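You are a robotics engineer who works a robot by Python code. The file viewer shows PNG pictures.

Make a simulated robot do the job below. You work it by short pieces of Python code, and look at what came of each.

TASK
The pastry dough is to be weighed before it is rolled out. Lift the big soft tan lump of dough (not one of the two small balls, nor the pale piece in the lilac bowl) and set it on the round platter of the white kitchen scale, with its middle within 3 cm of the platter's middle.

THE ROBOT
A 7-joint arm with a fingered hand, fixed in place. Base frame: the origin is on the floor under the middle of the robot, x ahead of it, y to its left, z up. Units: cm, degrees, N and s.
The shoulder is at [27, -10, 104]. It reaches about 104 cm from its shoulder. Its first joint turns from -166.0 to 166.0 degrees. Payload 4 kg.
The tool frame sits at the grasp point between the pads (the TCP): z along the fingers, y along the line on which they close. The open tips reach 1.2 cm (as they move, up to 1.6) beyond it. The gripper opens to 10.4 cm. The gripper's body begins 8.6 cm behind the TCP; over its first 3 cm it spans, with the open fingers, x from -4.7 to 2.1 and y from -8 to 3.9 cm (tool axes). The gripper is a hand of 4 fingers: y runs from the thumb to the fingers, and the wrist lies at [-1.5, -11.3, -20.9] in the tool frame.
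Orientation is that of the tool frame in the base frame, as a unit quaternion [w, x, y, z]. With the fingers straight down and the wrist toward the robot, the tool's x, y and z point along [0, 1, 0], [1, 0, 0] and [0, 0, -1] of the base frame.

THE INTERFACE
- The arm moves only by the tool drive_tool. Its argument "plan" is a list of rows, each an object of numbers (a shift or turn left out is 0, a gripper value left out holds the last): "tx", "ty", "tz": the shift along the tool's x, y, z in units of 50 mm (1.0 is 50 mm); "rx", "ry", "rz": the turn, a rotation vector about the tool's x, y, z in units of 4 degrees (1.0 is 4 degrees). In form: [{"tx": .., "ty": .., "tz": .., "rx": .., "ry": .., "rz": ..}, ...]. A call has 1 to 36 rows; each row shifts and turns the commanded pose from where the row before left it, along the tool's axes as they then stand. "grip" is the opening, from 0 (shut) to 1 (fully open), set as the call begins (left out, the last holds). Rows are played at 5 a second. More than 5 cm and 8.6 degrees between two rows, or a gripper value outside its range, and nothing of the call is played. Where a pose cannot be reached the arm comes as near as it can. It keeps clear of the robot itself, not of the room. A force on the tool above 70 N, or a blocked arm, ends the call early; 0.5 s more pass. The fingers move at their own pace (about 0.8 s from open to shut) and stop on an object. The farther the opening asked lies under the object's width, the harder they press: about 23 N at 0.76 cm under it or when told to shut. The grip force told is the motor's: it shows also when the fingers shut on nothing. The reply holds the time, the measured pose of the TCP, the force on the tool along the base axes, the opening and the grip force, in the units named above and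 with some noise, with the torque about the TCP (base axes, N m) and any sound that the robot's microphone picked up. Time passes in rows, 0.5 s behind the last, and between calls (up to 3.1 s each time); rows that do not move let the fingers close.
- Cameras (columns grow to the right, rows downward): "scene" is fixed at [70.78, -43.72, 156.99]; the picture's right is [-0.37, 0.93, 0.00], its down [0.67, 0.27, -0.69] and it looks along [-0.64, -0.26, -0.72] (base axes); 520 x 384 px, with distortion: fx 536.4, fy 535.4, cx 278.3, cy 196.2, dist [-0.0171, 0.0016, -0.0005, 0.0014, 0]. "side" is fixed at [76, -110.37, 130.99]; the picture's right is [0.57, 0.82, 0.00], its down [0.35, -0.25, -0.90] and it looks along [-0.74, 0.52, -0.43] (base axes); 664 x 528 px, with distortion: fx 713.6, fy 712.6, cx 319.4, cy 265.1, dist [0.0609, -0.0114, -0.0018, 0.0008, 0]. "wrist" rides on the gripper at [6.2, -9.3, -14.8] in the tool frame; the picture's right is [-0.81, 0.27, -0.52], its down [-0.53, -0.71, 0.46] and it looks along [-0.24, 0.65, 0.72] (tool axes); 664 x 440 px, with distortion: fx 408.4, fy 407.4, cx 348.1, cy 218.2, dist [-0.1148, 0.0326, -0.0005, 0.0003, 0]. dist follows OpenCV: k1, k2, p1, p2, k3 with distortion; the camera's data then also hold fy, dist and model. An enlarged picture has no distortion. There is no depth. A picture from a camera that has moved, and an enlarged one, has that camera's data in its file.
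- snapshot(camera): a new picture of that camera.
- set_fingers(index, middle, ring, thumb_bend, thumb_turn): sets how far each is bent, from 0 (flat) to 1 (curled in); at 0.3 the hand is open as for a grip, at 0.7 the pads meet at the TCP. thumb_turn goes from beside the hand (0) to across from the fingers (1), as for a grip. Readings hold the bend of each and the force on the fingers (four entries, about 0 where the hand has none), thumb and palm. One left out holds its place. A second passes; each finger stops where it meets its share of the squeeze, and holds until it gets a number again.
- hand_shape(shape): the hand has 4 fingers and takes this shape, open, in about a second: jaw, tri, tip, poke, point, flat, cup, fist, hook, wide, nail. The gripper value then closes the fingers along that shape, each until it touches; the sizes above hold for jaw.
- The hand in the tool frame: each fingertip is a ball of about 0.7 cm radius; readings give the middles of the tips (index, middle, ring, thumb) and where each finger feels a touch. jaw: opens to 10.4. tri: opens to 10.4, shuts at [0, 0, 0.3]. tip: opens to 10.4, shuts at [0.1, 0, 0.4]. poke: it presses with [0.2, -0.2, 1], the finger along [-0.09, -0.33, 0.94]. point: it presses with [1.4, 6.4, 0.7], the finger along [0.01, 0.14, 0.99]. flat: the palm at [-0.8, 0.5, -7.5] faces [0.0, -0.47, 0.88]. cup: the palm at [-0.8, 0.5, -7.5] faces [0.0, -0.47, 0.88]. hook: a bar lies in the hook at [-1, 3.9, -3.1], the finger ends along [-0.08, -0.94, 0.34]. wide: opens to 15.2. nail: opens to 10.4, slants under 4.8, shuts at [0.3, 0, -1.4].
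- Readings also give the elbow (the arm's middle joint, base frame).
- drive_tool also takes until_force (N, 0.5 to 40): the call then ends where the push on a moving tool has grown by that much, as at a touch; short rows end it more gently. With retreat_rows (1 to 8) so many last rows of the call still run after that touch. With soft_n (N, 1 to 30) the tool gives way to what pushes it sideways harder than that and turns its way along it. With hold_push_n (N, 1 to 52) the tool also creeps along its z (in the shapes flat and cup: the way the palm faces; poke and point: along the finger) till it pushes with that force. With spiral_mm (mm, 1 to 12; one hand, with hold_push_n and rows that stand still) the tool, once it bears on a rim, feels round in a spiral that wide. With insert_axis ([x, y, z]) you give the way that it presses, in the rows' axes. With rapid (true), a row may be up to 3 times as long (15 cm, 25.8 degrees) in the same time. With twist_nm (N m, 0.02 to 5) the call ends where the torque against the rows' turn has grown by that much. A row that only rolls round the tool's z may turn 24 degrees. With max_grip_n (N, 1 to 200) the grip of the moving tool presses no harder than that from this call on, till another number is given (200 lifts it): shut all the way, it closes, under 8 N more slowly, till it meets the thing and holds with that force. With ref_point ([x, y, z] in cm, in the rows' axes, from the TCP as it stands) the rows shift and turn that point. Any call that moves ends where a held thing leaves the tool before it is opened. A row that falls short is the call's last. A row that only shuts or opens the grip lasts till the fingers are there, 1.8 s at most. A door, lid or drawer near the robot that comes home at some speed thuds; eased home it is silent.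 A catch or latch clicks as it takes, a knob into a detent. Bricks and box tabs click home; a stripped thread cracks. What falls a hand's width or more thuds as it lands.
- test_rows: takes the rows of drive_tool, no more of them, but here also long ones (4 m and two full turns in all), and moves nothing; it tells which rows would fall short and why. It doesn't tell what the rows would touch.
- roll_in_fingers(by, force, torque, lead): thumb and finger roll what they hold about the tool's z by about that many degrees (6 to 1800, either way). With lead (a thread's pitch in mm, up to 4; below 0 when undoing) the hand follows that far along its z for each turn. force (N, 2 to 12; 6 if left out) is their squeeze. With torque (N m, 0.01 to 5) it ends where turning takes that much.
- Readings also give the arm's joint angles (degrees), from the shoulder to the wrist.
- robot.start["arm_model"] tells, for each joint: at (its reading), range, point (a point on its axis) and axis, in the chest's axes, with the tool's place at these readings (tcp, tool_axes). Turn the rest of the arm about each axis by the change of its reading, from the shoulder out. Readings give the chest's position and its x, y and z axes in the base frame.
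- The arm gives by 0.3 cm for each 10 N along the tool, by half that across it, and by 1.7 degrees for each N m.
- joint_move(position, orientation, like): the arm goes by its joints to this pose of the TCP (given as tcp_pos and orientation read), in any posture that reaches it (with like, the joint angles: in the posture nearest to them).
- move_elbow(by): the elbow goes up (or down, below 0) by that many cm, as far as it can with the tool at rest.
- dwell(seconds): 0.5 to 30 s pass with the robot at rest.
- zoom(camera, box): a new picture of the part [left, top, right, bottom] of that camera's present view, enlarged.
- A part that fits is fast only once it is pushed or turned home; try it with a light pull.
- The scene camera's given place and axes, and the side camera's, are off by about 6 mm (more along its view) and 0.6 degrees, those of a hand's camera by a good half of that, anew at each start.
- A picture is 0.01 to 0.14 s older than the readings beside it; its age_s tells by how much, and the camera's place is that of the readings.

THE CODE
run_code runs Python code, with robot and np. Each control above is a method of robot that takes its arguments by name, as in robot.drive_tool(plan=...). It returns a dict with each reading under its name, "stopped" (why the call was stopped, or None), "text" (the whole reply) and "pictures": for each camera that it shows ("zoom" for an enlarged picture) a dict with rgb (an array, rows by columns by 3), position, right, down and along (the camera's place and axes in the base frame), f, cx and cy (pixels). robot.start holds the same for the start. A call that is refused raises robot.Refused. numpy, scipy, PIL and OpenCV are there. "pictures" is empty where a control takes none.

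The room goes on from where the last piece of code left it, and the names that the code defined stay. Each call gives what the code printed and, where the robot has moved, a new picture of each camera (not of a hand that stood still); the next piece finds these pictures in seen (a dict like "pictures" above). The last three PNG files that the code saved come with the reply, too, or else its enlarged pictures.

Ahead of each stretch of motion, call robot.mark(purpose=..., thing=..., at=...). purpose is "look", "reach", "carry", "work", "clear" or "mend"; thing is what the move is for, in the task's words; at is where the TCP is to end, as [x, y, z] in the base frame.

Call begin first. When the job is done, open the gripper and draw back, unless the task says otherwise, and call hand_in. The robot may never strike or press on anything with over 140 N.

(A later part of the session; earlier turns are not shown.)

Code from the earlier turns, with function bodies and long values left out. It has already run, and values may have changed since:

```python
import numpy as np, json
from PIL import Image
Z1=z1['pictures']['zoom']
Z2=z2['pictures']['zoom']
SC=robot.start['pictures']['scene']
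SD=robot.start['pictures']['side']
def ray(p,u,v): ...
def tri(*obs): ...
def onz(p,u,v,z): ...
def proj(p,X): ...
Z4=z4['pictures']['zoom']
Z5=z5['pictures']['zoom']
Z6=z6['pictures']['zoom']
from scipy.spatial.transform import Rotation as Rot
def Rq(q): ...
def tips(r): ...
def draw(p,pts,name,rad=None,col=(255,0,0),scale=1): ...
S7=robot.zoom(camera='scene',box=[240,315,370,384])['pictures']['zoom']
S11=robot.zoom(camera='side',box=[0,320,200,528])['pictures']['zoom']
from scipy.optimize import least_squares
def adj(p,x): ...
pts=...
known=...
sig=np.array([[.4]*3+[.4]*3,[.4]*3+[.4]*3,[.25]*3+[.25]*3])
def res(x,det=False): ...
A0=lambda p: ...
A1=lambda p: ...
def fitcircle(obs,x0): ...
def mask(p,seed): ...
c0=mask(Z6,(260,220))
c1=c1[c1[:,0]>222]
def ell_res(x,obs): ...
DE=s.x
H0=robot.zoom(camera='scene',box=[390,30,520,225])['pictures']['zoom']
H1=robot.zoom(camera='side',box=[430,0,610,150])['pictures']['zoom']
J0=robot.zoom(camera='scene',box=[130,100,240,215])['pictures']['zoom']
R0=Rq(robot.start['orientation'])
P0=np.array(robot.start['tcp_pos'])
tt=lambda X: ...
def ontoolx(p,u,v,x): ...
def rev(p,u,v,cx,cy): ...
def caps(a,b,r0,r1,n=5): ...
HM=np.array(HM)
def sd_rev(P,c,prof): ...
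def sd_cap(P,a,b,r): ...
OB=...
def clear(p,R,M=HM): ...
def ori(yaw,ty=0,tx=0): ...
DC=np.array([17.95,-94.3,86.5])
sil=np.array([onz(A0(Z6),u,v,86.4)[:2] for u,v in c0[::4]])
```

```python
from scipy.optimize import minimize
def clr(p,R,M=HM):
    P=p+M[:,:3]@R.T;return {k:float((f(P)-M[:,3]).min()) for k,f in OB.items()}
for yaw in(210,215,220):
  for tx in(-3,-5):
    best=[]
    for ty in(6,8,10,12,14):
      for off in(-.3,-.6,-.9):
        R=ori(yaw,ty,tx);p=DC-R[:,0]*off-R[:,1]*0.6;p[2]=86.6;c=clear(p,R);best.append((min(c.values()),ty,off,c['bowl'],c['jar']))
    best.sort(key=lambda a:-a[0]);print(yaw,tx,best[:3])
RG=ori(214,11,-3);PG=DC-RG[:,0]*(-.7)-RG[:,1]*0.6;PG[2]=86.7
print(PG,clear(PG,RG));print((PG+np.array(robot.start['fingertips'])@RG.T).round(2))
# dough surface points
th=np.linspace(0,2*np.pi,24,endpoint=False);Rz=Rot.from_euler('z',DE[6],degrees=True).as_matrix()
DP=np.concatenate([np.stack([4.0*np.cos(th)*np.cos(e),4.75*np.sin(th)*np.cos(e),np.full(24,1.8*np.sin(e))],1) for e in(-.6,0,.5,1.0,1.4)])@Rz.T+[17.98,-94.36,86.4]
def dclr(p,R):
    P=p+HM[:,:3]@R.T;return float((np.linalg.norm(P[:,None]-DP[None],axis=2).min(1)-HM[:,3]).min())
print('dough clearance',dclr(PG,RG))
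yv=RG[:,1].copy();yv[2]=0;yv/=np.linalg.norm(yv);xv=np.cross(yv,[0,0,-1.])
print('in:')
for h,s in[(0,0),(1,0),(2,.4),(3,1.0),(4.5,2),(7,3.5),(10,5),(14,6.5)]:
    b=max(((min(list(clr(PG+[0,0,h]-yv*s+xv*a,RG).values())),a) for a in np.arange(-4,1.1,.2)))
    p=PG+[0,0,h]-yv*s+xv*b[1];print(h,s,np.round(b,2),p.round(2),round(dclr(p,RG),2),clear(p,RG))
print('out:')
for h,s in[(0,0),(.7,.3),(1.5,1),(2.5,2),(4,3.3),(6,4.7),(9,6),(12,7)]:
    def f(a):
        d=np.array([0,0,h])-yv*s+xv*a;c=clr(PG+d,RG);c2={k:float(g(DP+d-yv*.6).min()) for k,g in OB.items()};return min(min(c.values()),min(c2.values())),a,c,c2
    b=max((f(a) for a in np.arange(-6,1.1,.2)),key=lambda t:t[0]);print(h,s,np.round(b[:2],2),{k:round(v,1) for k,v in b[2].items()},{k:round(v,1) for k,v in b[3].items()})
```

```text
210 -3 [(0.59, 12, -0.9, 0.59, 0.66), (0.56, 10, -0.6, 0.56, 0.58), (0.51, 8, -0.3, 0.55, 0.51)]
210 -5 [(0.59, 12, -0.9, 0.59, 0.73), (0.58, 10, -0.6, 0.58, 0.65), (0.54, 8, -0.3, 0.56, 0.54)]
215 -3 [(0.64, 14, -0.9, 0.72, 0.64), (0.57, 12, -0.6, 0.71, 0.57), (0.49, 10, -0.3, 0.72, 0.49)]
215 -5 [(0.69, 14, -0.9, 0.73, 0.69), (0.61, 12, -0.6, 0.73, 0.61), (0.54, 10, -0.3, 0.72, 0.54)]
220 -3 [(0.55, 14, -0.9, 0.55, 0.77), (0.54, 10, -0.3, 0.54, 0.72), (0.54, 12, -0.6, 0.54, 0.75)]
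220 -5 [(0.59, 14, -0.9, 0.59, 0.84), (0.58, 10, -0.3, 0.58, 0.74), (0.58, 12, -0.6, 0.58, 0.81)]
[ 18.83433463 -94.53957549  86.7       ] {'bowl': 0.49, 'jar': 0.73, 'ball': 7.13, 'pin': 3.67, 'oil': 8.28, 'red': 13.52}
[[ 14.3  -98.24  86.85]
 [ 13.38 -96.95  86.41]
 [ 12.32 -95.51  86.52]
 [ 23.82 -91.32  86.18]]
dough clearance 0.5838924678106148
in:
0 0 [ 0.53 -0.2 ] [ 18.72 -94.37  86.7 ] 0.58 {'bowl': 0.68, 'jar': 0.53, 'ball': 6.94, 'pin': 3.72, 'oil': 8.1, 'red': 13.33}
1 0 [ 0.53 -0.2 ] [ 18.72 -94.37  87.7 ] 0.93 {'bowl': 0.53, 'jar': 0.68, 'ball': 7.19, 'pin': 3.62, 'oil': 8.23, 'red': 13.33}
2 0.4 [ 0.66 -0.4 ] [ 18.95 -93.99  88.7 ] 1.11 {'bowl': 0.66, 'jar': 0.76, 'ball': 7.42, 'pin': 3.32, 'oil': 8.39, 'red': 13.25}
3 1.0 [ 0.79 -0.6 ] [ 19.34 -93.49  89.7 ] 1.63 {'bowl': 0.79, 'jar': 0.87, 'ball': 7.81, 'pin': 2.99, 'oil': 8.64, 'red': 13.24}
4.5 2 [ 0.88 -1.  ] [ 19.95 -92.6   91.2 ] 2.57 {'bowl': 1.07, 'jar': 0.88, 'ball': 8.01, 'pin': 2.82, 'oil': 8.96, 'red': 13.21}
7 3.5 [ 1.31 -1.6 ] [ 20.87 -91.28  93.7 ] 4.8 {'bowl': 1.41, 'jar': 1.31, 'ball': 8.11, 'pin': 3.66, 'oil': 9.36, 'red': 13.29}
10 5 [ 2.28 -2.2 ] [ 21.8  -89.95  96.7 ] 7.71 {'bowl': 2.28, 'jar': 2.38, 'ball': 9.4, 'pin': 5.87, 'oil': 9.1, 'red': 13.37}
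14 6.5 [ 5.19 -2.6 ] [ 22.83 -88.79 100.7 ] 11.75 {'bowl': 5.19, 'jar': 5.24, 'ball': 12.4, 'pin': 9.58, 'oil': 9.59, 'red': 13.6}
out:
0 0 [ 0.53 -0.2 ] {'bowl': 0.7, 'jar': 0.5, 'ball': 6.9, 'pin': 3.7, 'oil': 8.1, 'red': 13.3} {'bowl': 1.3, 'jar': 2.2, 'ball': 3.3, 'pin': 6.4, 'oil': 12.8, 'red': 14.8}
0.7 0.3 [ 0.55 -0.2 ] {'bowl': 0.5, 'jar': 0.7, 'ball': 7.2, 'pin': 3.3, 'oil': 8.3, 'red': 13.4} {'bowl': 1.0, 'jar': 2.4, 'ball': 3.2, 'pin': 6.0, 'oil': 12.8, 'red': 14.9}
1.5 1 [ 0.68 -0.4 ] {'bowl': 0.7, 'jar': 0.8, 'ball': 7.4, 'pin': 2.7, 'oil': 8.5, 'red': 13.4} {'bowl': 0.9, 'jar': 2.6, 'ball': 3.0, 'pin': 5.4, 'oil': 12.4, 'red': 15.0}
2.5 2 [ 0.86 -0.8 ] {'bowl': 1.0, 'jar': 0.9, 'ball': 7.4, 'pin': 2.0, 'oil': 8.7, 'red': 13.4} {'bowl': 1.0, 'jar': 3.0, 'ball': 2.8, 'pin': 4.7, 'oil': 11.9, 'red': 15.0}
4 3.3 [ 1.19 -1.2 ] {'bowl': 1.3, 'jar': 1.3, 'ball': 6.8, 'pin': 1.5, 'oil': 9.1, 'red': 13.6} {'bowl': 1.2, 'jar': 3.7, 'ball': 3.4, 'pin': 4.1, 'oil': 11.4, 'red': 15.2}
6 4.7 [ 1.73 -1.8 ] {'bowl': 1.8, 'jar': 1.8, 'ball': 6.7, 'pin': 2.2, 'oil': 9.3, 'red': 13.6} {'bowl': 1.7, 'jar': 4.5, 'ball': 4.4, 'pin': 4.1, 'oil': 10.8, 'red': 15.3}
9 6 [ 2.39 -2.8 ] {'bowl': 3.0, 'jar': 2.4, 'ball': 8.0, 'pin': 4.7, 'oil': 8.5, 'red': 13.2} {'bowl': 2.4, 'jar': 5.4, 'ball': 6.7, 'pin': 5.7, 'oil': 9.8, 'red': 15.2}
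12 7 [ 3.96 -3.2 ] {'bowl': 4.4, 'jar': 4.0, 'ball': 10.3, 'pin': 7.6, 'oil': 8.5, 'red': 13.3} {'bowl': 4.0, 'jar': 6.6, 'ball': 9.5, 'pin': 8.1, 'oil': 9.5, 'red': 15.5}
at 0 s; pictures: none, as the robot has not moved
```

```python
from scipy.interpolate import CubicSpline,PchipInterpolator
from scipy.spatial.transform import Slerp
AM=robot.start['arm_model'];CP=np.array(robot.start['chest position']);CA=np.array(robot.start['chest axes']).T
def fk(q):
    R=np.eye(3);t=np.zeros(3);pts=[];ax=[]
    for i in range(7):
        p=np.array(AM['point'][i]);a=np.array(AM['axis'][i]);pts.append(R@p+t);ax.append(R@a)
        Ri=Rot.from_rotvec(a/np.linalg.norm(a)*np.radians(q[i]-AM['at'][i])).as_matrix();t=t+R@(p-Ri@p);R=R@Ri
    return CP+CA@(R@np.array(AM['tcp'])+t),CA@R@np.array(AM['tool_axes']).T,CP+np.array(pts)@CA.T,np.array(ax)@CA.T
def ik(q,p,R):
    q=np.array(q,float)
    for _ in range(30):
        P,Rr,pts,ax=fk(q);e=np.r_[p-P,30*Rot.from_matrix(R@Rr.T).as_rotvec()]
        J=np.r_[np.cross(ax,P-pts).T,30*ax.T];q+=np.degrees(J.T@np.linalg.solve(J@J.T+1*np.eye(6),e))
    return q,np.linalg.norm(e)
def rows(p0,R0_,poses):
    out=[];p,R=np.array(p0,float),R0_
    for p1,R1 in poses:
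        t=R.T@(p1-p)/5;r=np.degrees(Rot.from_matrix(R.T@R1).as_rotvec())/4
        out.append(dict(zip(('tx','ty','tz','rx','ry','rz'),map(float,np.r_[t,r]))));p,R=p1,R1
    return out
def ease(n,a=.25):
    t=(np.arange(n)+.5)/n;v=np.minimum(1,np.minimum(t,1-t)/a+.08);s=np.cumsum(v);return s/s[-1]
def curve(W,s):
    W=np.array(W,float);d=np.r_[0,np.cumsum(np.linalg.norm(np.diff(W,axis=0),axis=1))];return CubicSpline(d/d[-1],W,bc_type='natural')(s)
RG=ori(215,12,-3);PG=DC-RG[:,0]*(-.65)-RG[:,1]*0.6;PG[2]=86.65;print(PG,clear(PG,RG))
yv=RG[:,1].copy();yv[2]=0;yv/=np.linalg.norm(yv);xv=np.cross(yv,[0,0,-1.])
PRE=PG+[0,0,10]-yv*5-xv*2.1;print(PRE)
n=26;s=ease(n)
Pp=curve([P0,(25,-58,109.5),(26.5,-78,106),(24,-87,101),PRE],s)
u=np.clip(s/.93,0,1)
poses=[(p,ori(-145*k,12*k,-3*k)) for p,k in zip(Pp,u)]
plan=rows(P0,R0,poses)
print(max(np.linalg.norm([r['tx'],r['ty'],r['tz']])*5 for r in plan),max(np.linalg.norm([r['rx'],r['ry'],r['rz']])*4 for r in plan))
q=np.array(robot.start['joint angles'])
for i,(p,R) in enumerate(poses+[(PG,RG)]):
    q,e=ik(q,p,R)
    if i%3==1 or i>24:
        pts_=fk(q)[2];print(i,p.round(1),q.round(0),round(e,2),min(clear(p,R).items(),key=lambda a:a[1]),pts_[3:].round(0).tolist())
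print(robot.test_rows(plan=plan+rows(PRE,RG,[(PG,RG)]))['text'])
```

```text
[ 18.80923996 -94.48248736  86.65      ] {'bowl': 0.65, 'jar': 0.62, 'ball': 6.94, 'pin': 3.71, 'oil': 7.66, 'red': 13.34}
[ 21.75030791 -89.92615997  96.65      ]
2.824313353841668 7.662352315695684
1 [ 18.2 -41.3 109. ] [ 120.   -0.   -2.  122.   32.   80. -131.] 0.0 ('oil', 21.1) [[25.0, -13.0, 146.0], [18.0, -24.0, 143.0], [7.0, -42.0, 130.0], [11.0, -42.0, 124.0]]
4 [ 20.4 -45.9 109.3] [ 118.    1.   -0.  121.   39.   72. -117.] 0.0 ('oil', 17.58) [[25.0, -14.0, 146.0], [19.0, -25.0, 143.0], [9.0, -44.0, 130.0], [13.0, -45.0, 125.0]]
7 [ 23.5 -53.2 109.6] [113.   3.   3. 118.  45.  57. -94.] 0.0 ('oil', 12.74) [[25.0, -16.0, 146.0], [20.0, -27.0, 143.0], [13.0, -48.0, 130.0], [16.0, -50.0, 125.0]]
10 [ 25.7 -61.1 109.3] [108.   7.   5. 114.  44.  39. -68.] 0.0 ('oil', 9.64) [[25.0, -19.0, 146.0], [22.0, -31.0, 143.0], [17.0, -52.0, 130.0], [20.0, -56.0, 124.0]]
13 [ 26.8 -69.2 108.3] [ 97.  13.   1. 108.  30.  24. -32.] 0.0 ('oil', 8.41) [[25.0, -23.0, 144.0], [24.0, -36.0, 142.0], [22.0, -58.0, 128.0], [23.0, -62.0, 123.0]]
16 [ 26.6 -77.2 106.3] [ 75.  23. -21.  98.  12.  20.  10.] 0.0 ('oil', 9.03) [[31.0, -30.0, 142.0], [30.0, -42.0, 139.0], [26.0, -64.0, 126.0], [25.0, -69.0, 121.0]]
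19 [ 25.  -84.7 102.9] [ 62.  40. -41.  85.  11.  26.  39.] 0.0 ('bowl', 8.35) [[38.0, -37.0, 135.0], [36.0, -50.0, 133.0], [29.0, -72.0, 123.0], [27.0, -76.0, 117.0]]
22 [ 22.8 -88.7  98.7] [ 62.  52. -48.  75.  14.  32.  54.] 0.0 ('bowl', 3.76) [[41.0, -42.0, 128.0], [39.0, -55.0, 127.0], [30.0, -77.0, 118.0], [27.0, -80.0, 113.0]]
25 [ 21.8 -89.9  96.6] [ 64.  54. -47.  73.  15.  31.  54.] 0.0 ('bowl', 2.22) [[40.0, -44.0, 127.0], [38.0, -56.0, 125.0], [29.0, -78.0, 116.0], [26.0, -82.0, 111.0]]
26 [ 18.8 -94.5  86.6] [ 71.  66. -43.  62.  18.  29.  55.] 0.0 ('jar', 0.62) [[37.0, -49.0, 119.0], [35.0, -61.0, 116.0], [26.0, -83.0, 106.0], [23.0, -86.0, 101.0]]
every row is in reach
fingertips at the last pose, as now bent (base frame): [[14.3, -98.2, 86.9], [13.3, -96.9, 86.5], [12.3, -95.5, 86.5], [23.6, -91.1, 86.3]]
at 0 s; pictures: scene, wrist, side
```

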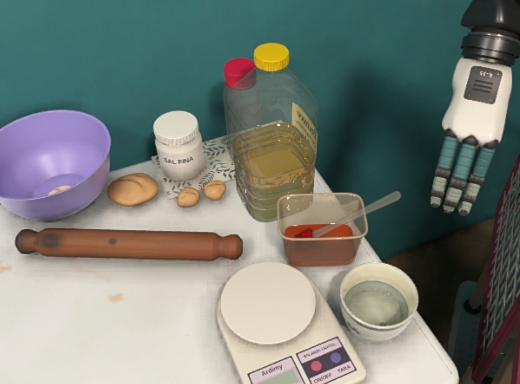

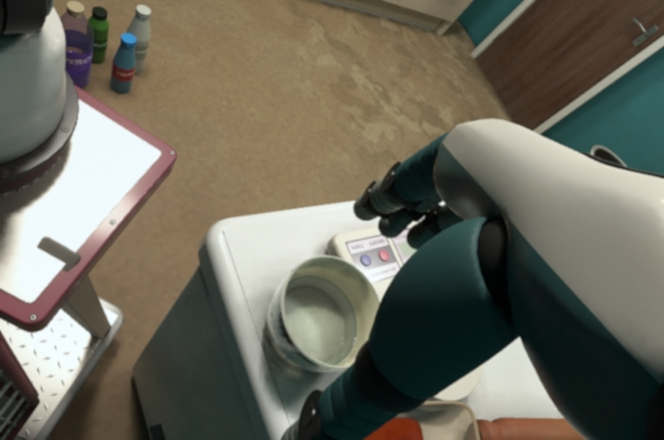

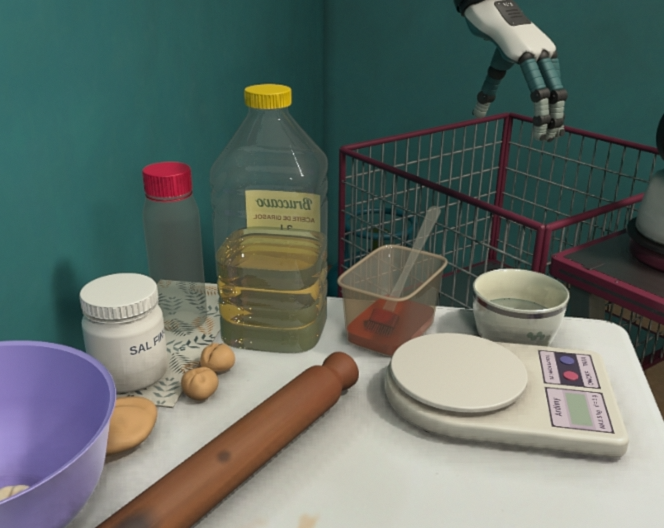

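```python
br,_=tri((A0(SC),398,195),(A1(SD),435,210));print('brush tip',br)
assert br[2]<104
robot.mark(purpose='reach',thing='big tan lump of dough',at=[float(v) for v in PRE.round(1)])
r=robot.drive_tool(plan=plan,grip=1.0)
print(r['text']);print('err',np.array(r['tcp_pos'])-PRE,np.degrees(Rot.from_matrix(RG.T@Rq(r['orientation'])).as_rotvec()))
```

```text
brush tip [ 13.05 -48.14  97.56]
time_s: 6.2
tcp_pos: [21.7, -89.94, 96.65]
orientation: [0.071, 0.88, -0.462, 0.082]
ft_force: [-0.1, 1.0, -0.3]
torque: [0.02, -0.02, 0.01]
gripper_width: 10.36
gripper_force: 0.1
shape: jaw
bend: [0.3, 0.3, 0.3, 0.3, 0.97]
finger forces: [0.0, 0.0, 0.1, 0.0, 0.0, 0.0]
fingertips: [[0.55, 5.82, 0.26], [-1.09, 5.86, 0.39], [-2.82, 5.96, -0.05], [0.02, -5.95, 0.22]]
joint angles: [63.4, 53.8, -48.2, 73.5, 17.3, 31.6, 51.8]
elbow: [40.34, -43.31, 126.74]
joints allow a turn about the tool's z of: [50.0, -140.0]
chest position: [27.15, -0.18, 103.87]
chest axes: [[1.0, 0.0, -0.0014], [0.0, 1.0, 0.0025], [0.0014, -0.0025, 1.0]]
err [-0.05030791 -0.01384003  0.        ] [0.09554086 0.11790406 0.09665621]
at 6 s; pictures: scene, wrist, side
```

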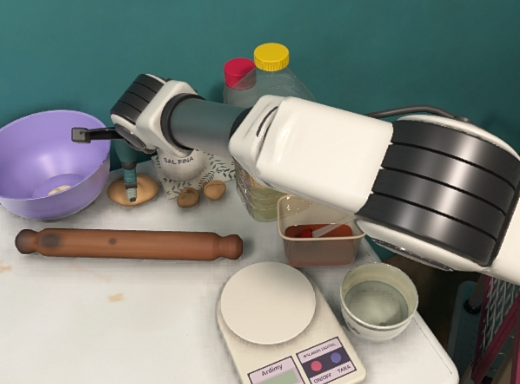

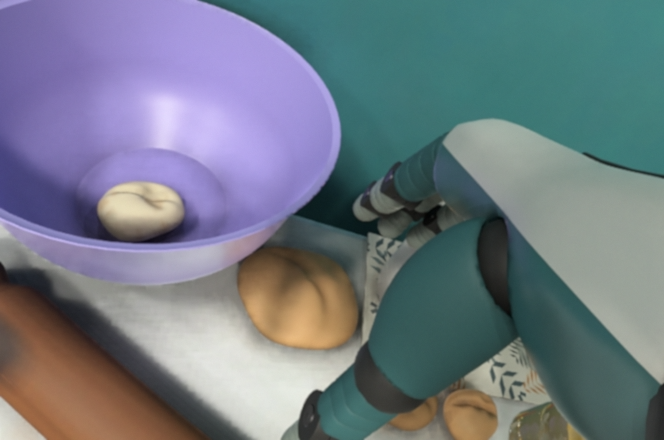

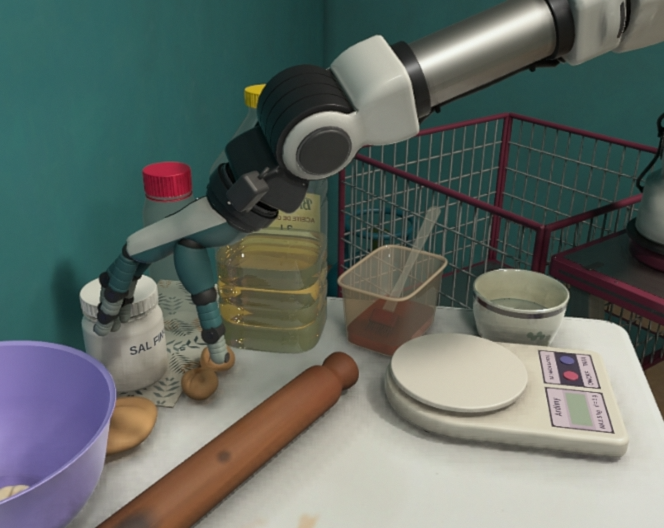

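```python
W2=robot.zoom(camera='wrist',box=[200,190,440,370])['pictures']['zoom']
Wf=seen['wrist']
cb=np.stack([22.98+11.27*np.cos(np.linspace(0,6.283,60)),-106.68+11.27*np.sin(np.linspace(0,6.283,60)),np.full(60,96.07)],1)
draw(Wf,np.r_[cb,DP[24:48],[[16.91,-87.7,85.2],[7.98,-96.77,85],[12.71,-80.26,86.38],[15.91,-84.09,86.15]],tips(r)],'a.png',scale=1.5)
Image.fromarray(W2['rgb']).save('b.png')
S12=robot.zoom(camera='side',box=[70,240,260,410])['pictures']['zoom']
draw(A1(S12),tips(r),'c.png',0.7)
```

```text
at 6 s; pictures: a.png, b.png, c.png
```

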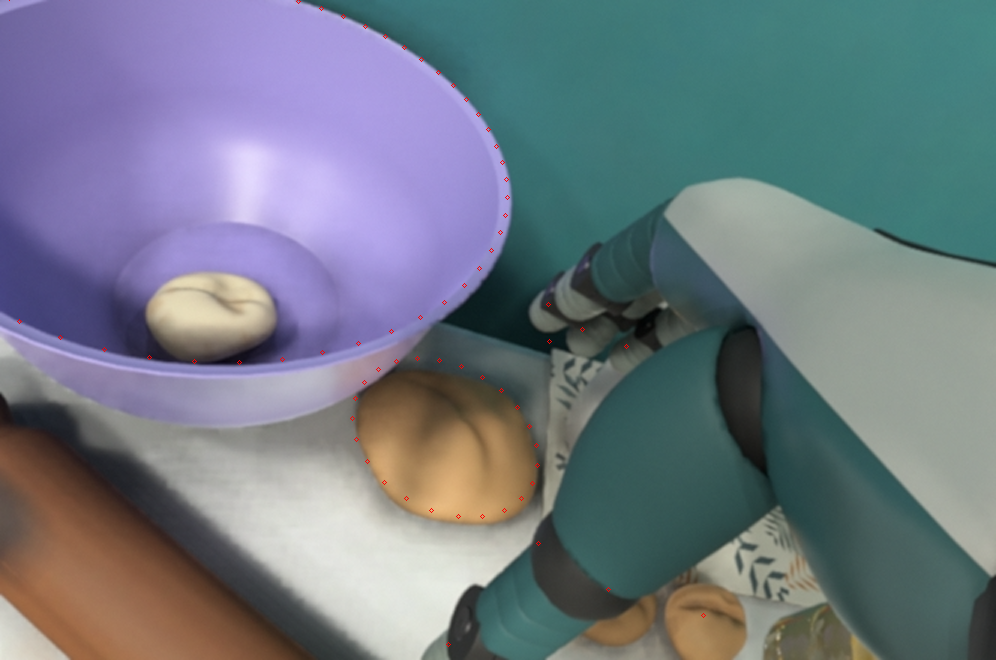

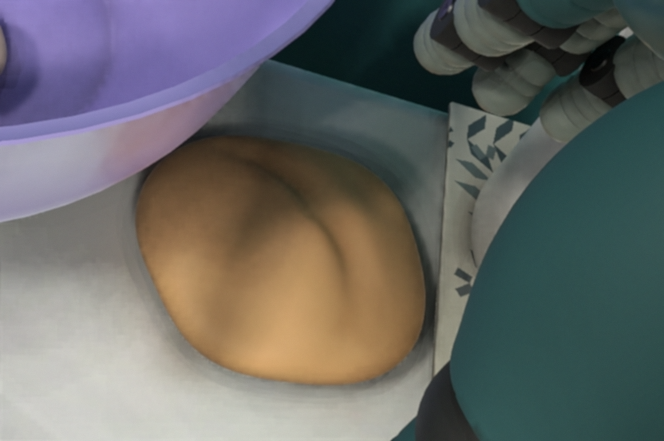

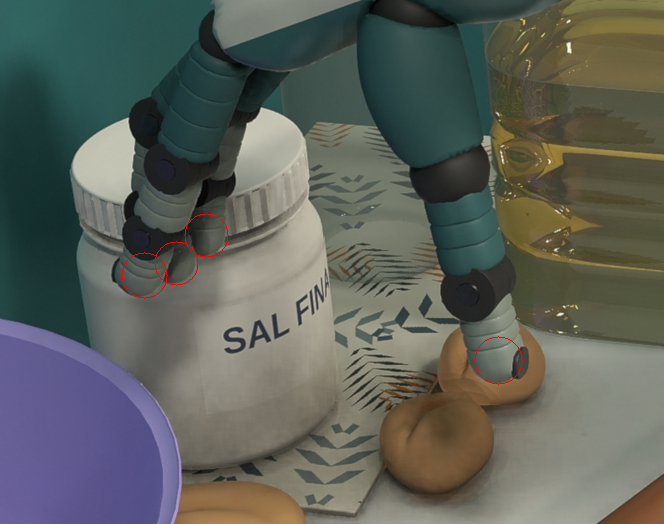

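```python
S13=robot.zoom(camera='scene',box=[100,150,170,215])['pictures']['zoom']
R1=Rq(r['orientation']);T1=tips(r)
def adjw(p,x,R): return adj(p,np.r_[R@x[:3],R@x[3:]])
def AD(c,p,Cc):
    if c<2:return adj(p,Cc[c])
    return adjw(p,Cc[2],R0 if c==2 else R1)
pts['napfar']=[(0,J0,147,191),(3,W2,450,102)]
pts['ball2']=[(0,Z1,419,192),(1,Z2,512,110),(3,Wf,470.5,416)]
known2=known+[(1,S12,143,273,T1[0]),(1,S12,499,360,T1[3]),(3,W2,444,45,T1[0]),(3,W2,503,85,T1[1]),(3,W2,570,110,T1[2])]
known2=[k for k in known2 if k[0]!=2]
names=list(pts);X0=np.array([tri(*[(p,u,v) for c,p,u,v in pts[n]])[0] for n in names])
rimW=[(Wf,u/1.5,v/1.5) for u,v in[(330,9),(420,54),(480,110),(511,195),(500,255),(450,311),(380,349),(300,369),(200,376),(100,361),(20,331)]]
rim0=[(Z5,u,v) for u,v in[(160,52),(240,66),(289,125),(265,195),(200,246),(100,279),(30,279),(60,72),(0,103)]]
rim1=[(S11,u,v) for u,v in[(0,62),(120,52),(250,70),(320,112),(354,180),(335,262),(260,350),(150,423),(0,484)]]
def res2(x,det=False):
    Cc=x[:18].reshape(3,6);B=x[18:22];X=x[22:].reshape(-1,3);o=list((Cc/sig).ravel())
    for n,P in zip(names,X):
        for c,p,u,v in pts[n]:
            e=(proj(AD(c,p,Cc),P)[0]-[u,v])/p['f']*1000/((1.5 if n in('ball1','ball2','spot') else .7)*(3 if c==3 else 1));o+=list(e)
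            if det and c==3:print(n,c,e.round(1))
    for c,p,u,v,P in known2:
        e=(proj(AD(c,p,Cc),P)[0]-[u,v])/p['f']*1000/(2 if c<2 else 4);o+=list(e)
        if det:print('tip',c,e.round(1))
    for c,L in((3,rimW),(0,rim0),(1,rim1)):
        for p,u,v in L:
            a,d=ray(AD(c,p,Cc),u,v);P=a+d*(B[2]-a[2])/d[2];o.append((np.hypot(*(P[:2]-B[:2]))-B[3])/.12)
    return np.array(o)
s2=least_squares(res2,np.r_[np.zeros(18),[22.98,-106.68,96.07,11.27],X0.ravel()]);C2=s2.x[:18].reshape(3,6)
print(C2.round(2),s2.x[18:22].round(2));res2(s2.x,True)
for n,P in zip(names,s2.x[22:].reshape(-1,3)):print(n,P.round(2))
cw=[(137,215),(141,190),(152,168),(215,136),(260,138),(310,147),(355,161),(390,187),(413,232),(425,285),(422,330),(400,362),(365,380),(325,384),(275,381),(230,369),(190,342),(165,305),(145,262)]
obs=[[ray(AD(0,Z6,C2),u,v) for u,v in c0[::24]],[ray(AD(1,Z2,C2),u,v) for u,v in c1[::14]],[ray(AD(3,W2,C2),u,v) for u,v in cw]]
s3=least_squares(ell_res,DE,args=(obs,));print('dough',s3.x.round(2),np.abs(s3.fun).max())
for z in(86.0,86.5):
    Q=np.array([onz(AD(3,W2,C2),u,v,z) for u,v in cw]);print(z,np.round(np.c_[(Q-PG)@xv,(Q-PG)@yv],1).tolist())
```

```text
[[ 0.2  -0.34 -0.31 -0.38 -0.81 -0.24]
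 [-0.    0.28 -0.34  0.11  0.2   0.22]
 [ 0.16  0.48  0.15  0.13 -0.17 -0.13]] [  22.83 -106.68   96.11   11.34]
ball2 3 [0.4 0.1]
napfar 3 [ 0.6 -0.5]
tip 0 [-0.1 -0.2]
tip 0 [ 0.1 -0.3]
tip 0 [-0.4 -0.1]
tip 1 [ 0.2 -0.2]
tip 1 [0.8 0.3]
tip 1 [-0.1  1. ]
tip 1 [-0.4  0.5]
tip 3 [ 0.8 -0. ]
tip 3 [-0.4 -0. ]
tip 3 [0.6 0.8]
blue [ 36.64 -49.91  87.73]
pink [ 38.79 -52.02  87.75]
c1 [ 37.34 -46.71  87.63]
c2 [ 33.39 -50.67  87.61]
c3 [ 38.   -55.31  87.59]
c4 [ 41.94 -51.33  87.58]
c5 [ 38.47 -55.73  87.57]
c6 [ 43.11 -60.41  87.56]
napkin [ 16.84 -87.67  85.29]
ball1 [ 15.85 -84.06  86.23]
ball2 [ 12.68 -80.25  86.45]
spot [ 31.29 -89.08  89.48]
salt [  8.47 -89.09  96.02]
red [  0.8  -79.3  105.52]
yellow [  8.67 -70.14 114.85]
napfar [  8.29 -96.43  85.46]
dough [ 17.96 -94.23  86.54   3.8    4.61   1.62  28.06] 0.2693727720461079
86.0 [[3.7, -0.2], [4.0, 0.7], [4.0, 1.5], [2.8, 3.5], [1.5, 4.2], [-0.1, 4.7], [-1.7, 5.0], [-3.1, 4.6], [-4.3, 3.3], [-5.2, 1.7], [-5.5, 0.2], [-5.1, -1.0], [-4.3, -2.0], [-3.2, -2.6], [-1.8, -3.1], [-0.6, -3.3], [0.8, -3.0], [1.8, -2.4], [2.9, -1.4]]
86.5 [[3.7, -0.4], [3.9, 0.4], [4.0, 1.2], [2.8, 3.2], [1.5, 3.8], [-0.1, 4.3], [-1.7, 4.6], [-3.0, 4.2], [-4.2, 3.0], [-5.1, 1.4], [-5.4, -0.1], [-5.0, -1.3], [-4.2, -2.2], [-3.1, -2.8], [-1.8, -3.3], [-0.5, -3.5], [0.8, -3.3], [1.8, -2.6], [2.8, -1.7]]
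at 6 s; pictures: 025_zoom.png
```

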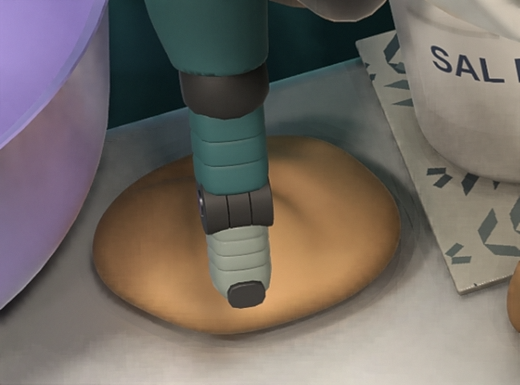

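```python
OB['bowl']=lambda P:sd_rev(P,(22.86,-106.68),[(5.8,85.1),(6.8,86.1),(7.6,87.1),(8.4,88.1),(9.55,90.1),(10.3,92),(10.8,94),(11.33,95.7),(11.33,96.2)])
OB['jar']=lambda P:sd_rev(P,(8.47,-89.1),[(4.3,85),(4.3,92.4),(3.7,93.6),(3.95,94.2),(3.95,96)])
PG2=PG+yv*.2-xv*.08;PG2[2]=86.62;print(PG2,clear(PG2,RG))
W=[PRE]+[PG2+[0,0,h]-yv*s_+xv*a for h,s_,a in[(7,3.4,-1.3),(4.5,1.8,-.7),(3,.8,-.4),(2,.3,-.22),(1,.05,-.1),(0,0,0)]]
Pd=curve(W,np.linspace(0,1,25)[1:])
for p in Pd[::3].tolist()+[Pd[-1]]:
    c=clear(np.array(p),RG);print(np.round(p,2),c['bowl'],c['jar'],c['pin'],round(dclr(np.array(p),RG),2))
assert min(min(clear(p,RG).values()) for p in Pd)>.4
robot.mark(purpose='reach',thing='big tan lump of dough',at=[float(v) for v in PG2.round(1)])
r=robot.drive_tool(plan=rows(PRE,RG,[(p,RG) for p in Pd]),until_force=3.0)
print(r['text']);print('err',np.array(r['tcp_pos'])-PG2,tips(r).round(2))
```

```text
[ 18.59900001 -94.52938259  86.62      ] {'bowl': 0.65, 'jar': 0.56, 'ball': 6.83, 'pin': 3.92, 'oil': 7.52, 'red': 13.22}
[ 21.61 -90.14  96.24] 1.95 2.15 5.51 7.22
[ 21.17 -90.79  95.01] 1.52 1.62 4.6 6.03
[ 20.73 -91.44  93.79] 1.16 1.32 3.85 4.87
[ 20.29 -92.11  92.58] 1.01 1.06 3.33 3.74
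[ 19.81 -92.79  91.39] 0.84 0.92 3.11 2.8
[ 19.28 -93.44  90.2 ] 0.74 0.79 3.22 2.09
[ 18.81 -94.05  88.97] 0.59 0.71 3.52 1.38
[ 18.58 -94.42  87.58] 0.56 0.66 3.79 0.98
[ 18.6  -94.53  86.62] 0.65 0.56 3.92 0.79
time_s: 11.4
tcp_pos: [18.41, -94.53, 86.78]
orientation: [0.071, 0.88, -0.462, 0.082]
ft_force: [0.5, 0.2, 0.4]
torque: [0.0, 0.0, 0.01]
gripper_width: 10.36
gripper_force: 0.0
shape: jaw
bend: [0.3, 0.3, 0.3, 0.3, 0.97]
finger forces: [0.1, 0.1, 0.0, 0.1, 0.1, 0.0]
fingertips: [[0.55, 5.82, 0.26], [-1.09, 5.86, 0.39], [-2.82, 5.96, -0.05], [0.02, -5.95, 0.22]]
joint angles: [71.3, 65.7, -44.2, 63.0, 19.9, 28.6, 52.9]
elbow: [36.91, -48.51, 118.81]
joints allow a turn about the tool's z of: [40.0, -120.0]
chest position: [27.15, -0.2, 103.88]
chest axes: [[1.0, 0.0, -0.0013], [0.0, 1.0, 0.0028], [0.0013, -0.0028, 1.0]]
err [-0.18900001 -0.00061741  0.16      ] [[ 13.94 -98.3   86.93]
 [ 13.   -97.03  86.46]
 [ 11.91 -95.61  86.53]
 [ 23.35 -91.24  86.28]]
at 11 s; pictures: scene, wrist, side
```

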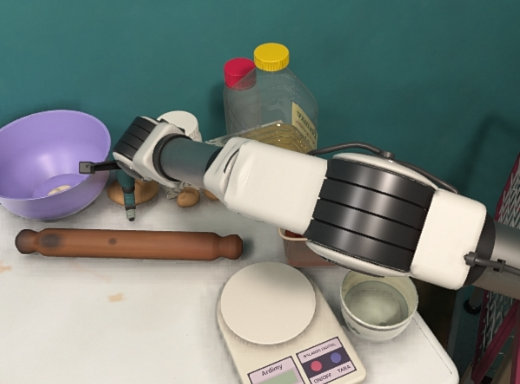

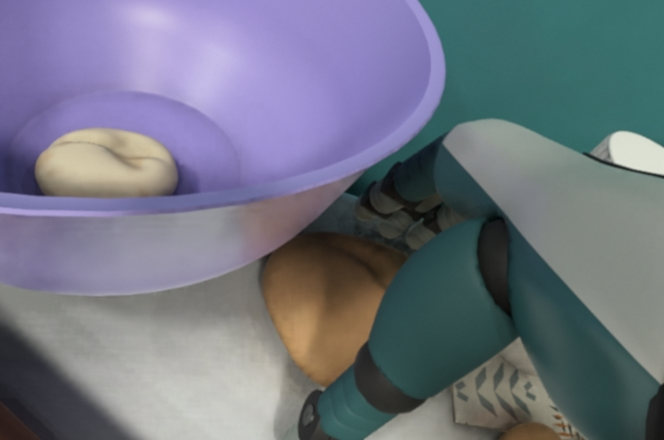

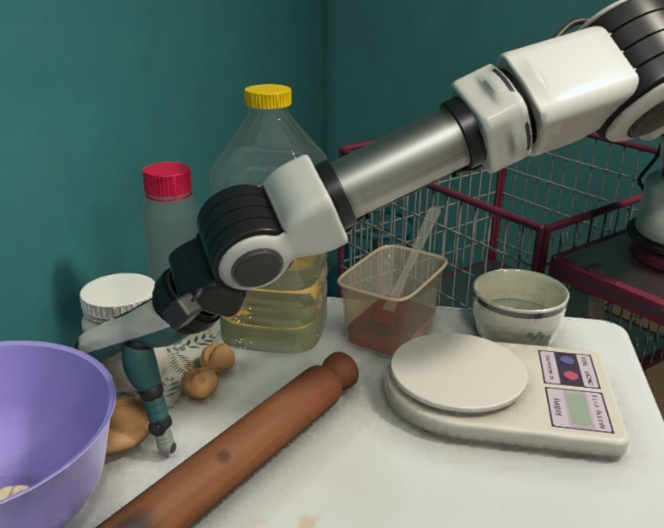

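```python
a=robot.zoom(camera='wrist',box=[240,160,480,400])
b=robot.zoom(camera='side',box=[80,370,210,480])
c=robot.zoom(camera='scene',box=[95,160,175,230])
```

```text
at 11 s; pictures: 028_zoom.png, 029_zoom.png, 030_zoom.png
```

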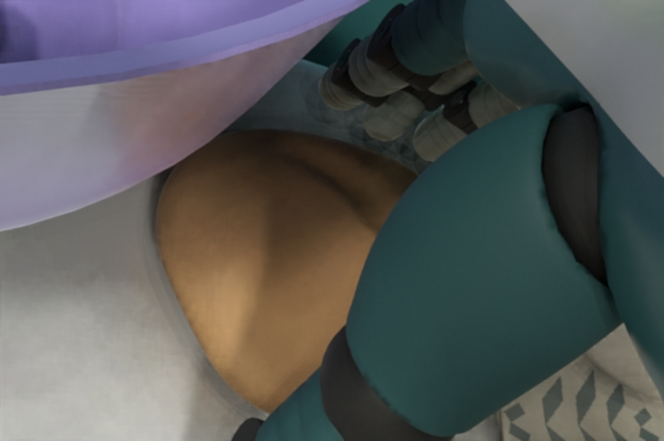

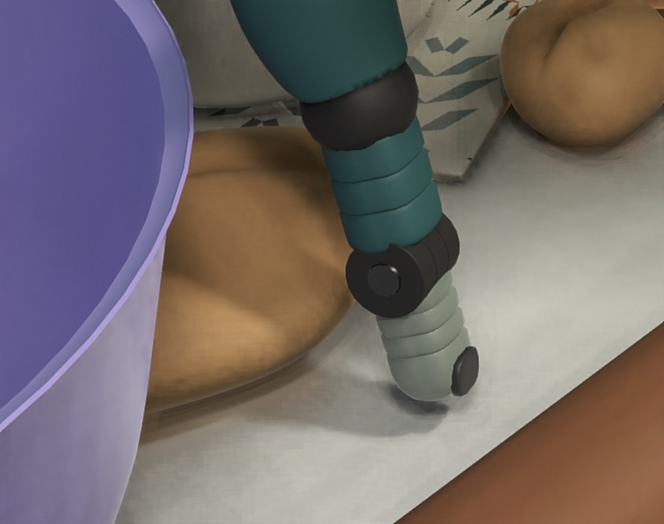

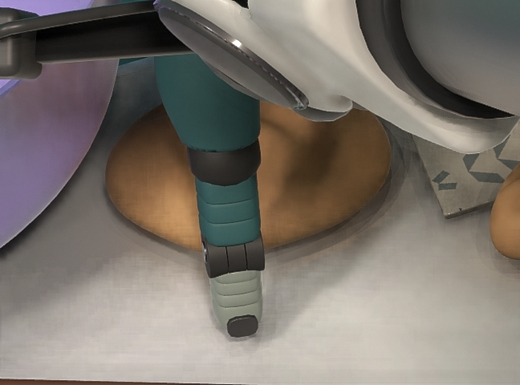

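```python
robot.mark(purpose='reach',thing='big tan lump of dough',at=[float(v) for v in PG2.round(1)])
r=robot.drive_tool(plan=[{'tx':0}],grip=0.0,max_grip_n=7)
print(r['text']);print(tips(r).round(2))
```

```text
time_s: 13.1
tcp_pos: [18.4, -94.52, 86.78]
orientation: [0.071, 0.88, -0.462, 0.082]
ft_force: [-0.4, -1.0, -0.6]
mean force: [-0.3, -0.3, -0.06]
torque: [0.02, 0.02, -0.02]
gripper_width: 6.04
gripper_force: 0.0
shape: jaw
bend: [0.48, 0.46, 0.48, 0.46, 0.99]
finger forces: [0.0, 0.0, 0.1, 0.1, 0.0, 0.0]
fingertips: [[0.6, 3.59, 0.41], [-1.04, 3.76, 0.38], [-2.69, 3.61, -0.04], [0.13, -3.91, 0.27]]
joint angles: [71.3, 65.6, -44.2, 63.1, 19.9, 28.6, 52.9]
elbow: [36.91, -48.51, 118.81]
joints allow a turn about the tool's z of: [40.0, -120.0]
chest position: [27.15, -0.2, 103.88]
chest axes: [[1.0, 0.0, -0.0013], [0.0, 1.0, 0.0028], [0.0013, -0.0028, 1.0]]
[[ 15.81 -97.1   86.68]
 [ 14.75 -95.88  86.38]
 [ 13.91 -94.39  86.43]
 [ 21.72 -92.48  86.35]]
at 13 s; pictures: scene, wrist, side
```

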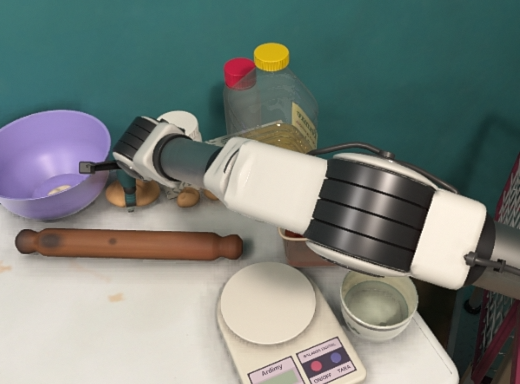

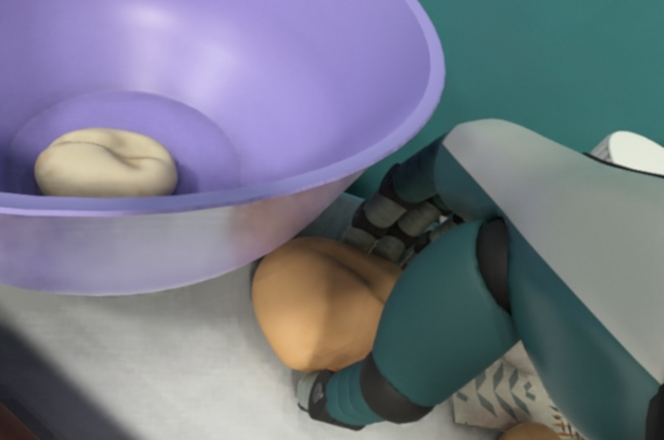

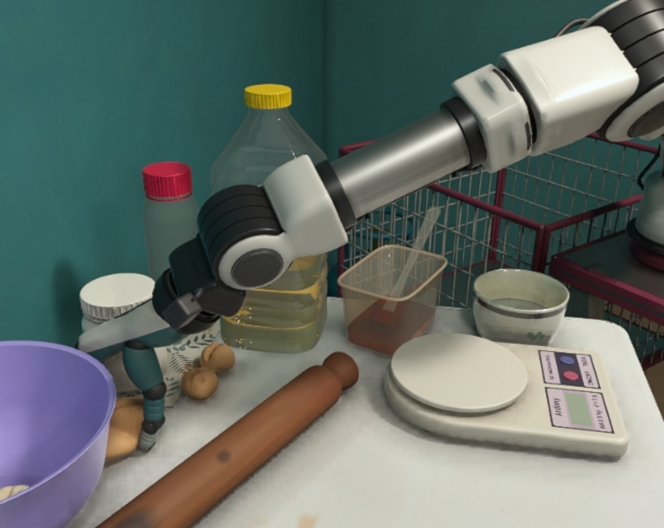

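```python
a=robot.zoom(camera='wrist',box=[230,170,480,440])
b=robot.zoom(camera='side',box=[80,370,210,480])
c=robot.zoom(camera='scene',box=[95,160,175,230])
print(c['text'])
print({k:v for k,v in c.items() if k not in('pictures','text')})
```

```text
5.47 times; it has an f, cx and cy of its own
{'stopped': None, '5.47 times; it has an f, cx and cy of its own': ''}
at 16 s; pictures: 033_zoom.png, 034_zoom.png, 035_zoom.png
```

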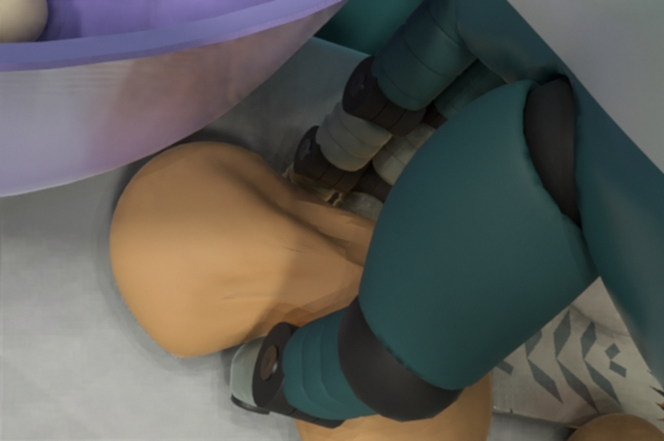

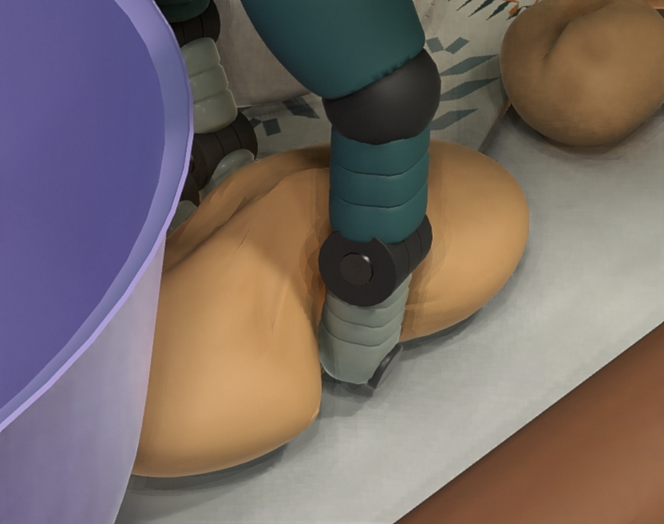

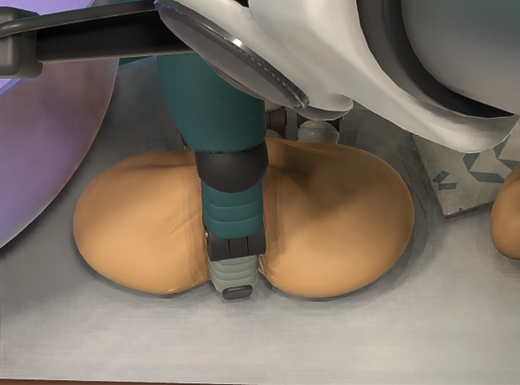

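```python
t=robot.test_rows(plan=[{'tx':0}]);print(t['text'])
Za=a['pictures']['zoom'];Zb=b['pictures']['zoom'];Zc=c['pictures']['zoom']
print('thumb',tri((AD(1,Zb,C2),355,350),(AD(0,Zc,C2),234,272)))
```

```text
every row is in reach
fingertips at the last pose, as now bent (base frame): [[18.7, -95.3, 86.6], [17.8, -93.8, 86.1], [16.9, -92.3, 86.1], [22.2, -92.2, 86.3]]
thumb (array([ 22.15, -92.3 ,  86.24]), [0.02, 0.02])
at 16 s; pictures: scene, wrist, side
```

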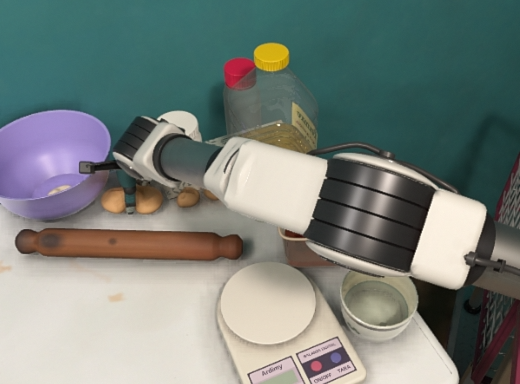

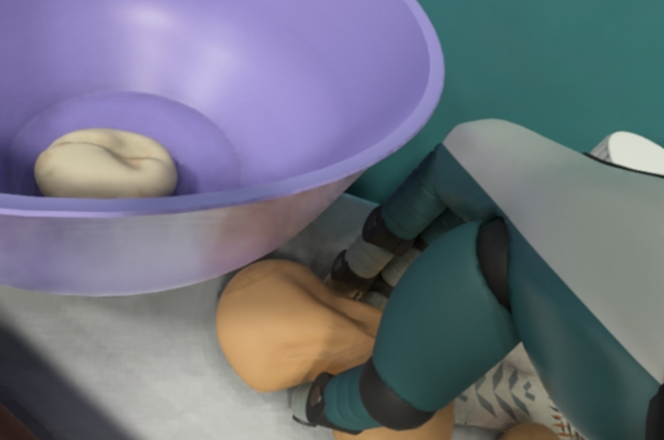

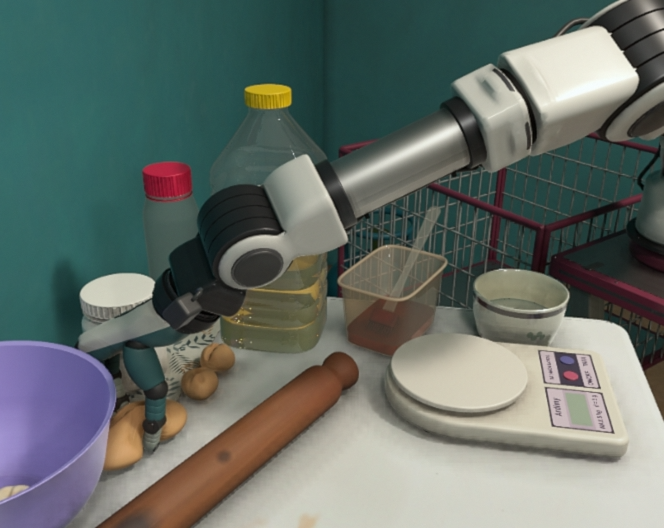

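```python
c2=np.array([(73,225),(82,190),(110,163),(150,152),(190,150),(280,141),(330,144),(375,157),(403,182),(414,215),(405,255),(375,285),(320,298),(275,288),(205,285),(165,294),(115,283),(85,258)])
Q=np.array([onz(AD(0,Zc,C2),u,v,86.8) for u,v in c2]);PC=np.array(r['tcp_pos'])
print(np.round(np.c_[(Q-PC)@xv,(Q-PC)@yv],1).tolist())
c3=[(135,476),(200,474),(270,452),(316,418),(410,340),(470,316),(515,270),(529,215),(510,170),(460,143)]
Q3=np.array([onz(AD(1,Zb,C2),u,v,86.8) for u,v in c3]);print(np.round(np.c_[(Q3-PC)@xv,(Q3-PC)@yv],1).tolist())
cen=Q.mean(0);DP2=np.concatenate([cen+(Q-cen)*np.cos(e)+[0,0,1.9*np.sin(e)] for e in(-1,-.6,0,.5,1.0)])
print('centre',cen.round(2),((cen-PC)@RG).round(2))
HM2=[]
for m,p,d,t in [((1.2,3.1,-8.0),(.85,3.2,-3.6),(.65,1.6,-1.1),(.55,.2,.3)),((-1.05,3.6,-8.2),(-1.05,3.5,-3.5),(-1.06,1.6,-.9),(-1.0,.1,.4)),((-3.3,3.1,-8.08),(-2.96,3,-3.8),(-2.8,1.5,-1.3),(-2.7,.1,0))]:
    HM2+=caps(m,p,1.15,1.05)+caps(p,d,1.05,.95)+caps(d,t,.95,.72,3)
HM2=np.r_[np.array(HM2),caps((0,-4.45,.25),(0,-4.2,-2.1),.75,1.1,3),HM[42:]]
for h,s_ in[(0,0),(.7,.1),(1.5,.4),(2.5,.9),(4,1.6),(6,2.4),(9,3.5),(12,4.5)]:
    def f(a):
        d=np.array([0,0,h])-yv*s_+xv*a;c=clr(PC+d,RG,HM2);c2_={k:float(g(DP2+d).min()) for k,g in OB.items()};return min(min(c.values()),min(c2_.values())),a,c,c2_
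    b_=max((f(a) for a in np.arange(-6,1.1,.2)),key=lambda t:t[0]);print(h,s_,np.round(b_[:2],2),{k:round(v,1) for k,v in b_[2].items()},{k:round(v,1) for k,v in b_[3].items()})
```

```text
[[5.2, -1.6], [4.9, -0.1], [4.0, 1.0], [2.7, 1.2], [1.4, 1.0], [-1.5, 0.7], [-3.2, 0.2], [-4.6, -0.8], [-5.4, -2.2], [-5.6, -3.8], [-5.2, -5.5], [-4.2, -6.5], [-2.4, -6.7], [-1.1, -5.9], [1.1, -5.3], [2.4, -5.4], [3.9, -4.5], [4.9, -3.2]]
[[5.4, -2.9], [4.9, -4.0], [4.0, -4.9], [2.8, -5.2], [0.2, -5.6], [-0.9, -6.3], [-2.5, -6.4], [-4.2, -5.8], [-5.4, -4.6], [-5.8, -3.1]]
centre [ 20.49 -92.91  86.8 ] [-0.11 -2.63 -0.18]
0 0 [0.58 0.  ] {'bowl': 0.7, 'jar': 0.6, 'ball': 5.5, 'pin': 4.5, 'oil': 7.4, 'red': 13.1} {'bowl': 0.7, 'jar': 3.8, 'ball': 2.3, 'pin': 4.7, 'oil': 12.0, 'red': 15.5}
0.7 0.1 [ 0.46 -0.2 ] {'bowl': 0.8, 'jar': 0.5, 'ball': 5.3, 'pin': 4.6, 'oil': 7.3, 'red': 12.9} {'bowl': 0.5, 'jar': 3.7, 'ball': 2.2, 'pin': 4.6, 'oil': 11.8, 'red': 15.4}
1.5 0.4 [ 0.26 -0.6 ] {'bowl': 1.1, 'jar': 0.3, 'ball': 4.9, 'pin': 4.6, 'oil': 7.2, 'red': 12.6} {'bowl': 0.4, 'jar': 3.7, 'ball': 2.1, 'pin': 4.5, 'oil': 11.4, 'red': 15.2}
2.5 0.9 [ 0.37 -1.  ] {'bowl': 1.4, 'jar': 0.4, 'ball': 4.6, 'pin': 4.7, 'oil': 7.3, 'red': 12.3} {'bowl': 0.4, 'jar': 3.9, 'ball': 2.4, 'pin': 4.3, 'oil': 10.9, 'red': 15.1}
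4 1.6 [ 0.56 -1.8 ] {'bowl': 2.1, 'jar': 0.6, 'ball': 4.3, 'pin': 4.9, 'oil': 7.1, 'red': 11.8} {'bowl': 0.7, 'jar': 4.0, 'ball': 2.9, 'pin': 4.4, 'oil': 10.1, 'red': 14.7}
6 2.4 [ 1.04 -2.6 ] {'bowl': 2.9, 'jar': 1.0, 'ball': 4.9, 'pin': 5.3, 'oil': 7.1, 'red': 11.3} {'bowl': 1.1, 'jar': 4.3, 'ball': 4.0, 'pin': 4.9, 'oil': 9.3, 'red': 14.4}
9 3.5 [ 2.44 -4.4 ] {'bowl': 5.1, 'jar': 2.4, 'ball': 6.5, 'pin': 6.9, 'oil': 6.2, 'red': 10.2} {'bowl': 2.5, 'jar': 4.9, 'ball': 6.4, 'pin': 6.6, 'oil': 7.6, 'red': 13.6}
12 4.5 [ 4.66 -5.6 ] {'bowl': 7.4, 'jar': 4.7, 'ball': 9.1, 'pin': 9.1, 'oil': 5.8, 'red': 9.7} {'bowl': 4.8, 'jar': 6.1, 'ball': 9.1, 'pin': 8.8, 'oil': 6.5, 'red': 13.3}
at 16 s; pictures: none, as the robot has not moved
```

```python
Wl=[(0,0,0),(1,.7,-.35),(2,1.5,-.8),(3.5,2.5,-1.5),(6,3.8,-2.7)]
Dl=curve([np.array([0,0,h])-yv*s_+xv*a for h,s_,a in Wl],ease(10,.3))
for d in Dl[::2].tolist()+[Dl[-1]]:
    d=np.array(d);c=clr(PC+d,RG,HM2);print(d.round(1),round(c['bowl'],2),round(c['jar'],2),{k:round(float(g(DP2+d).min()),1) for k,g in OB.items()})
PL=PG2+Dl[-1]
robot.mark(purpose='carry',thing='big tan lump of dough',at=[float(v) for v in PL.round(1)])
r=robot.drive_tool(plan=rows(PG2,RG,[(PG2+d,RG) for d in Dl]))
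print(r['stopped'],r['text']);print(np.array(r['tcp_pos'])-PL)
```

```text
[0.1 0.1 0.2] 0.72 0.59 {'bowl': 0.7, 'jar': 3.9, 'ball': 2.2, 'pin': 4.5, 'oil': 11.9, 'red': 15.5}
[0.5 1.  1.4] 1.07 0.67 {'bowl': 0.6, 'jar': 4.2, 'ball': 2.3, 'pin': 3.8, 'oil': 11.4, 'red': 15.5}
[1.1 2.2 2.9] 1.77 1.13 {'bowl': 0.9, 'jar': 4.8, 'ball': 2.7, 'pin': 3.3, 'oil': 10.7, 'red': 15.5}
[1.4 3.4 4.5] 2.49 1.64 {'bowl': 1.4, 'jar': 5.1, 'ball': 3.4, 'pin': 3.5, 'oil': 9.9, 'red': 15.3}
[1.6 4.2 5.8] 3.19 2.05 {'bowl': 1.9, 'jar': 5.4, 'ball': 4.2, 'pin': 3.8, 'oil': 9.4, 'red': 15.2}
[1.6 4.4 6. ] 3.33 2.13 {'bowl': 1.9, 'jar': 5.5, 'ball': 4.3, 'pin': 3.9, 'oil': 9.3, 'red': 15.1}
None time_s: 18.2
tcp_pos: [20.09, -89.94, 92.78]
orientation: [0.07, 0.88, -0.464, 0.081]
ft_force: [0.4, -0.1, -0.3]
torque: [-0.02, 0.0, -0.03]
gripper_width: 0.5
gripper_force: 7.2
shape: jaw
bend: [0.71, 0.72, 0.71, 0.56, 1.0]
finger forces: [0.0, 0.0, 0.1, 0.1, 0.0, 0.0]
fingertips: [[0.51, 0.03, 0.27], [-1.18, -0.03, 0.38], [-2.86, 0.07, 0.14], [0.11, -2.71, 0.29]]
joint angles: [65.5, 56.2, -46.3, 74.7, 18.3, 27.4, 51.1]
elbow: [39.78, -44.51, 125.36]
joints allow a turn about the tool's z of: [60.0, -140.0]
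chest position: [27.15, -0.19, 103.87]
chest axes: [[1.0, 0.0, -0.0014], [0.0, 1.0, 0.0027], [0.0014, -0.0027, 1.0]]
[-0.12087417  0.21538423  0.16      ]
at 18 s; pictures: scene, wrist, side
```

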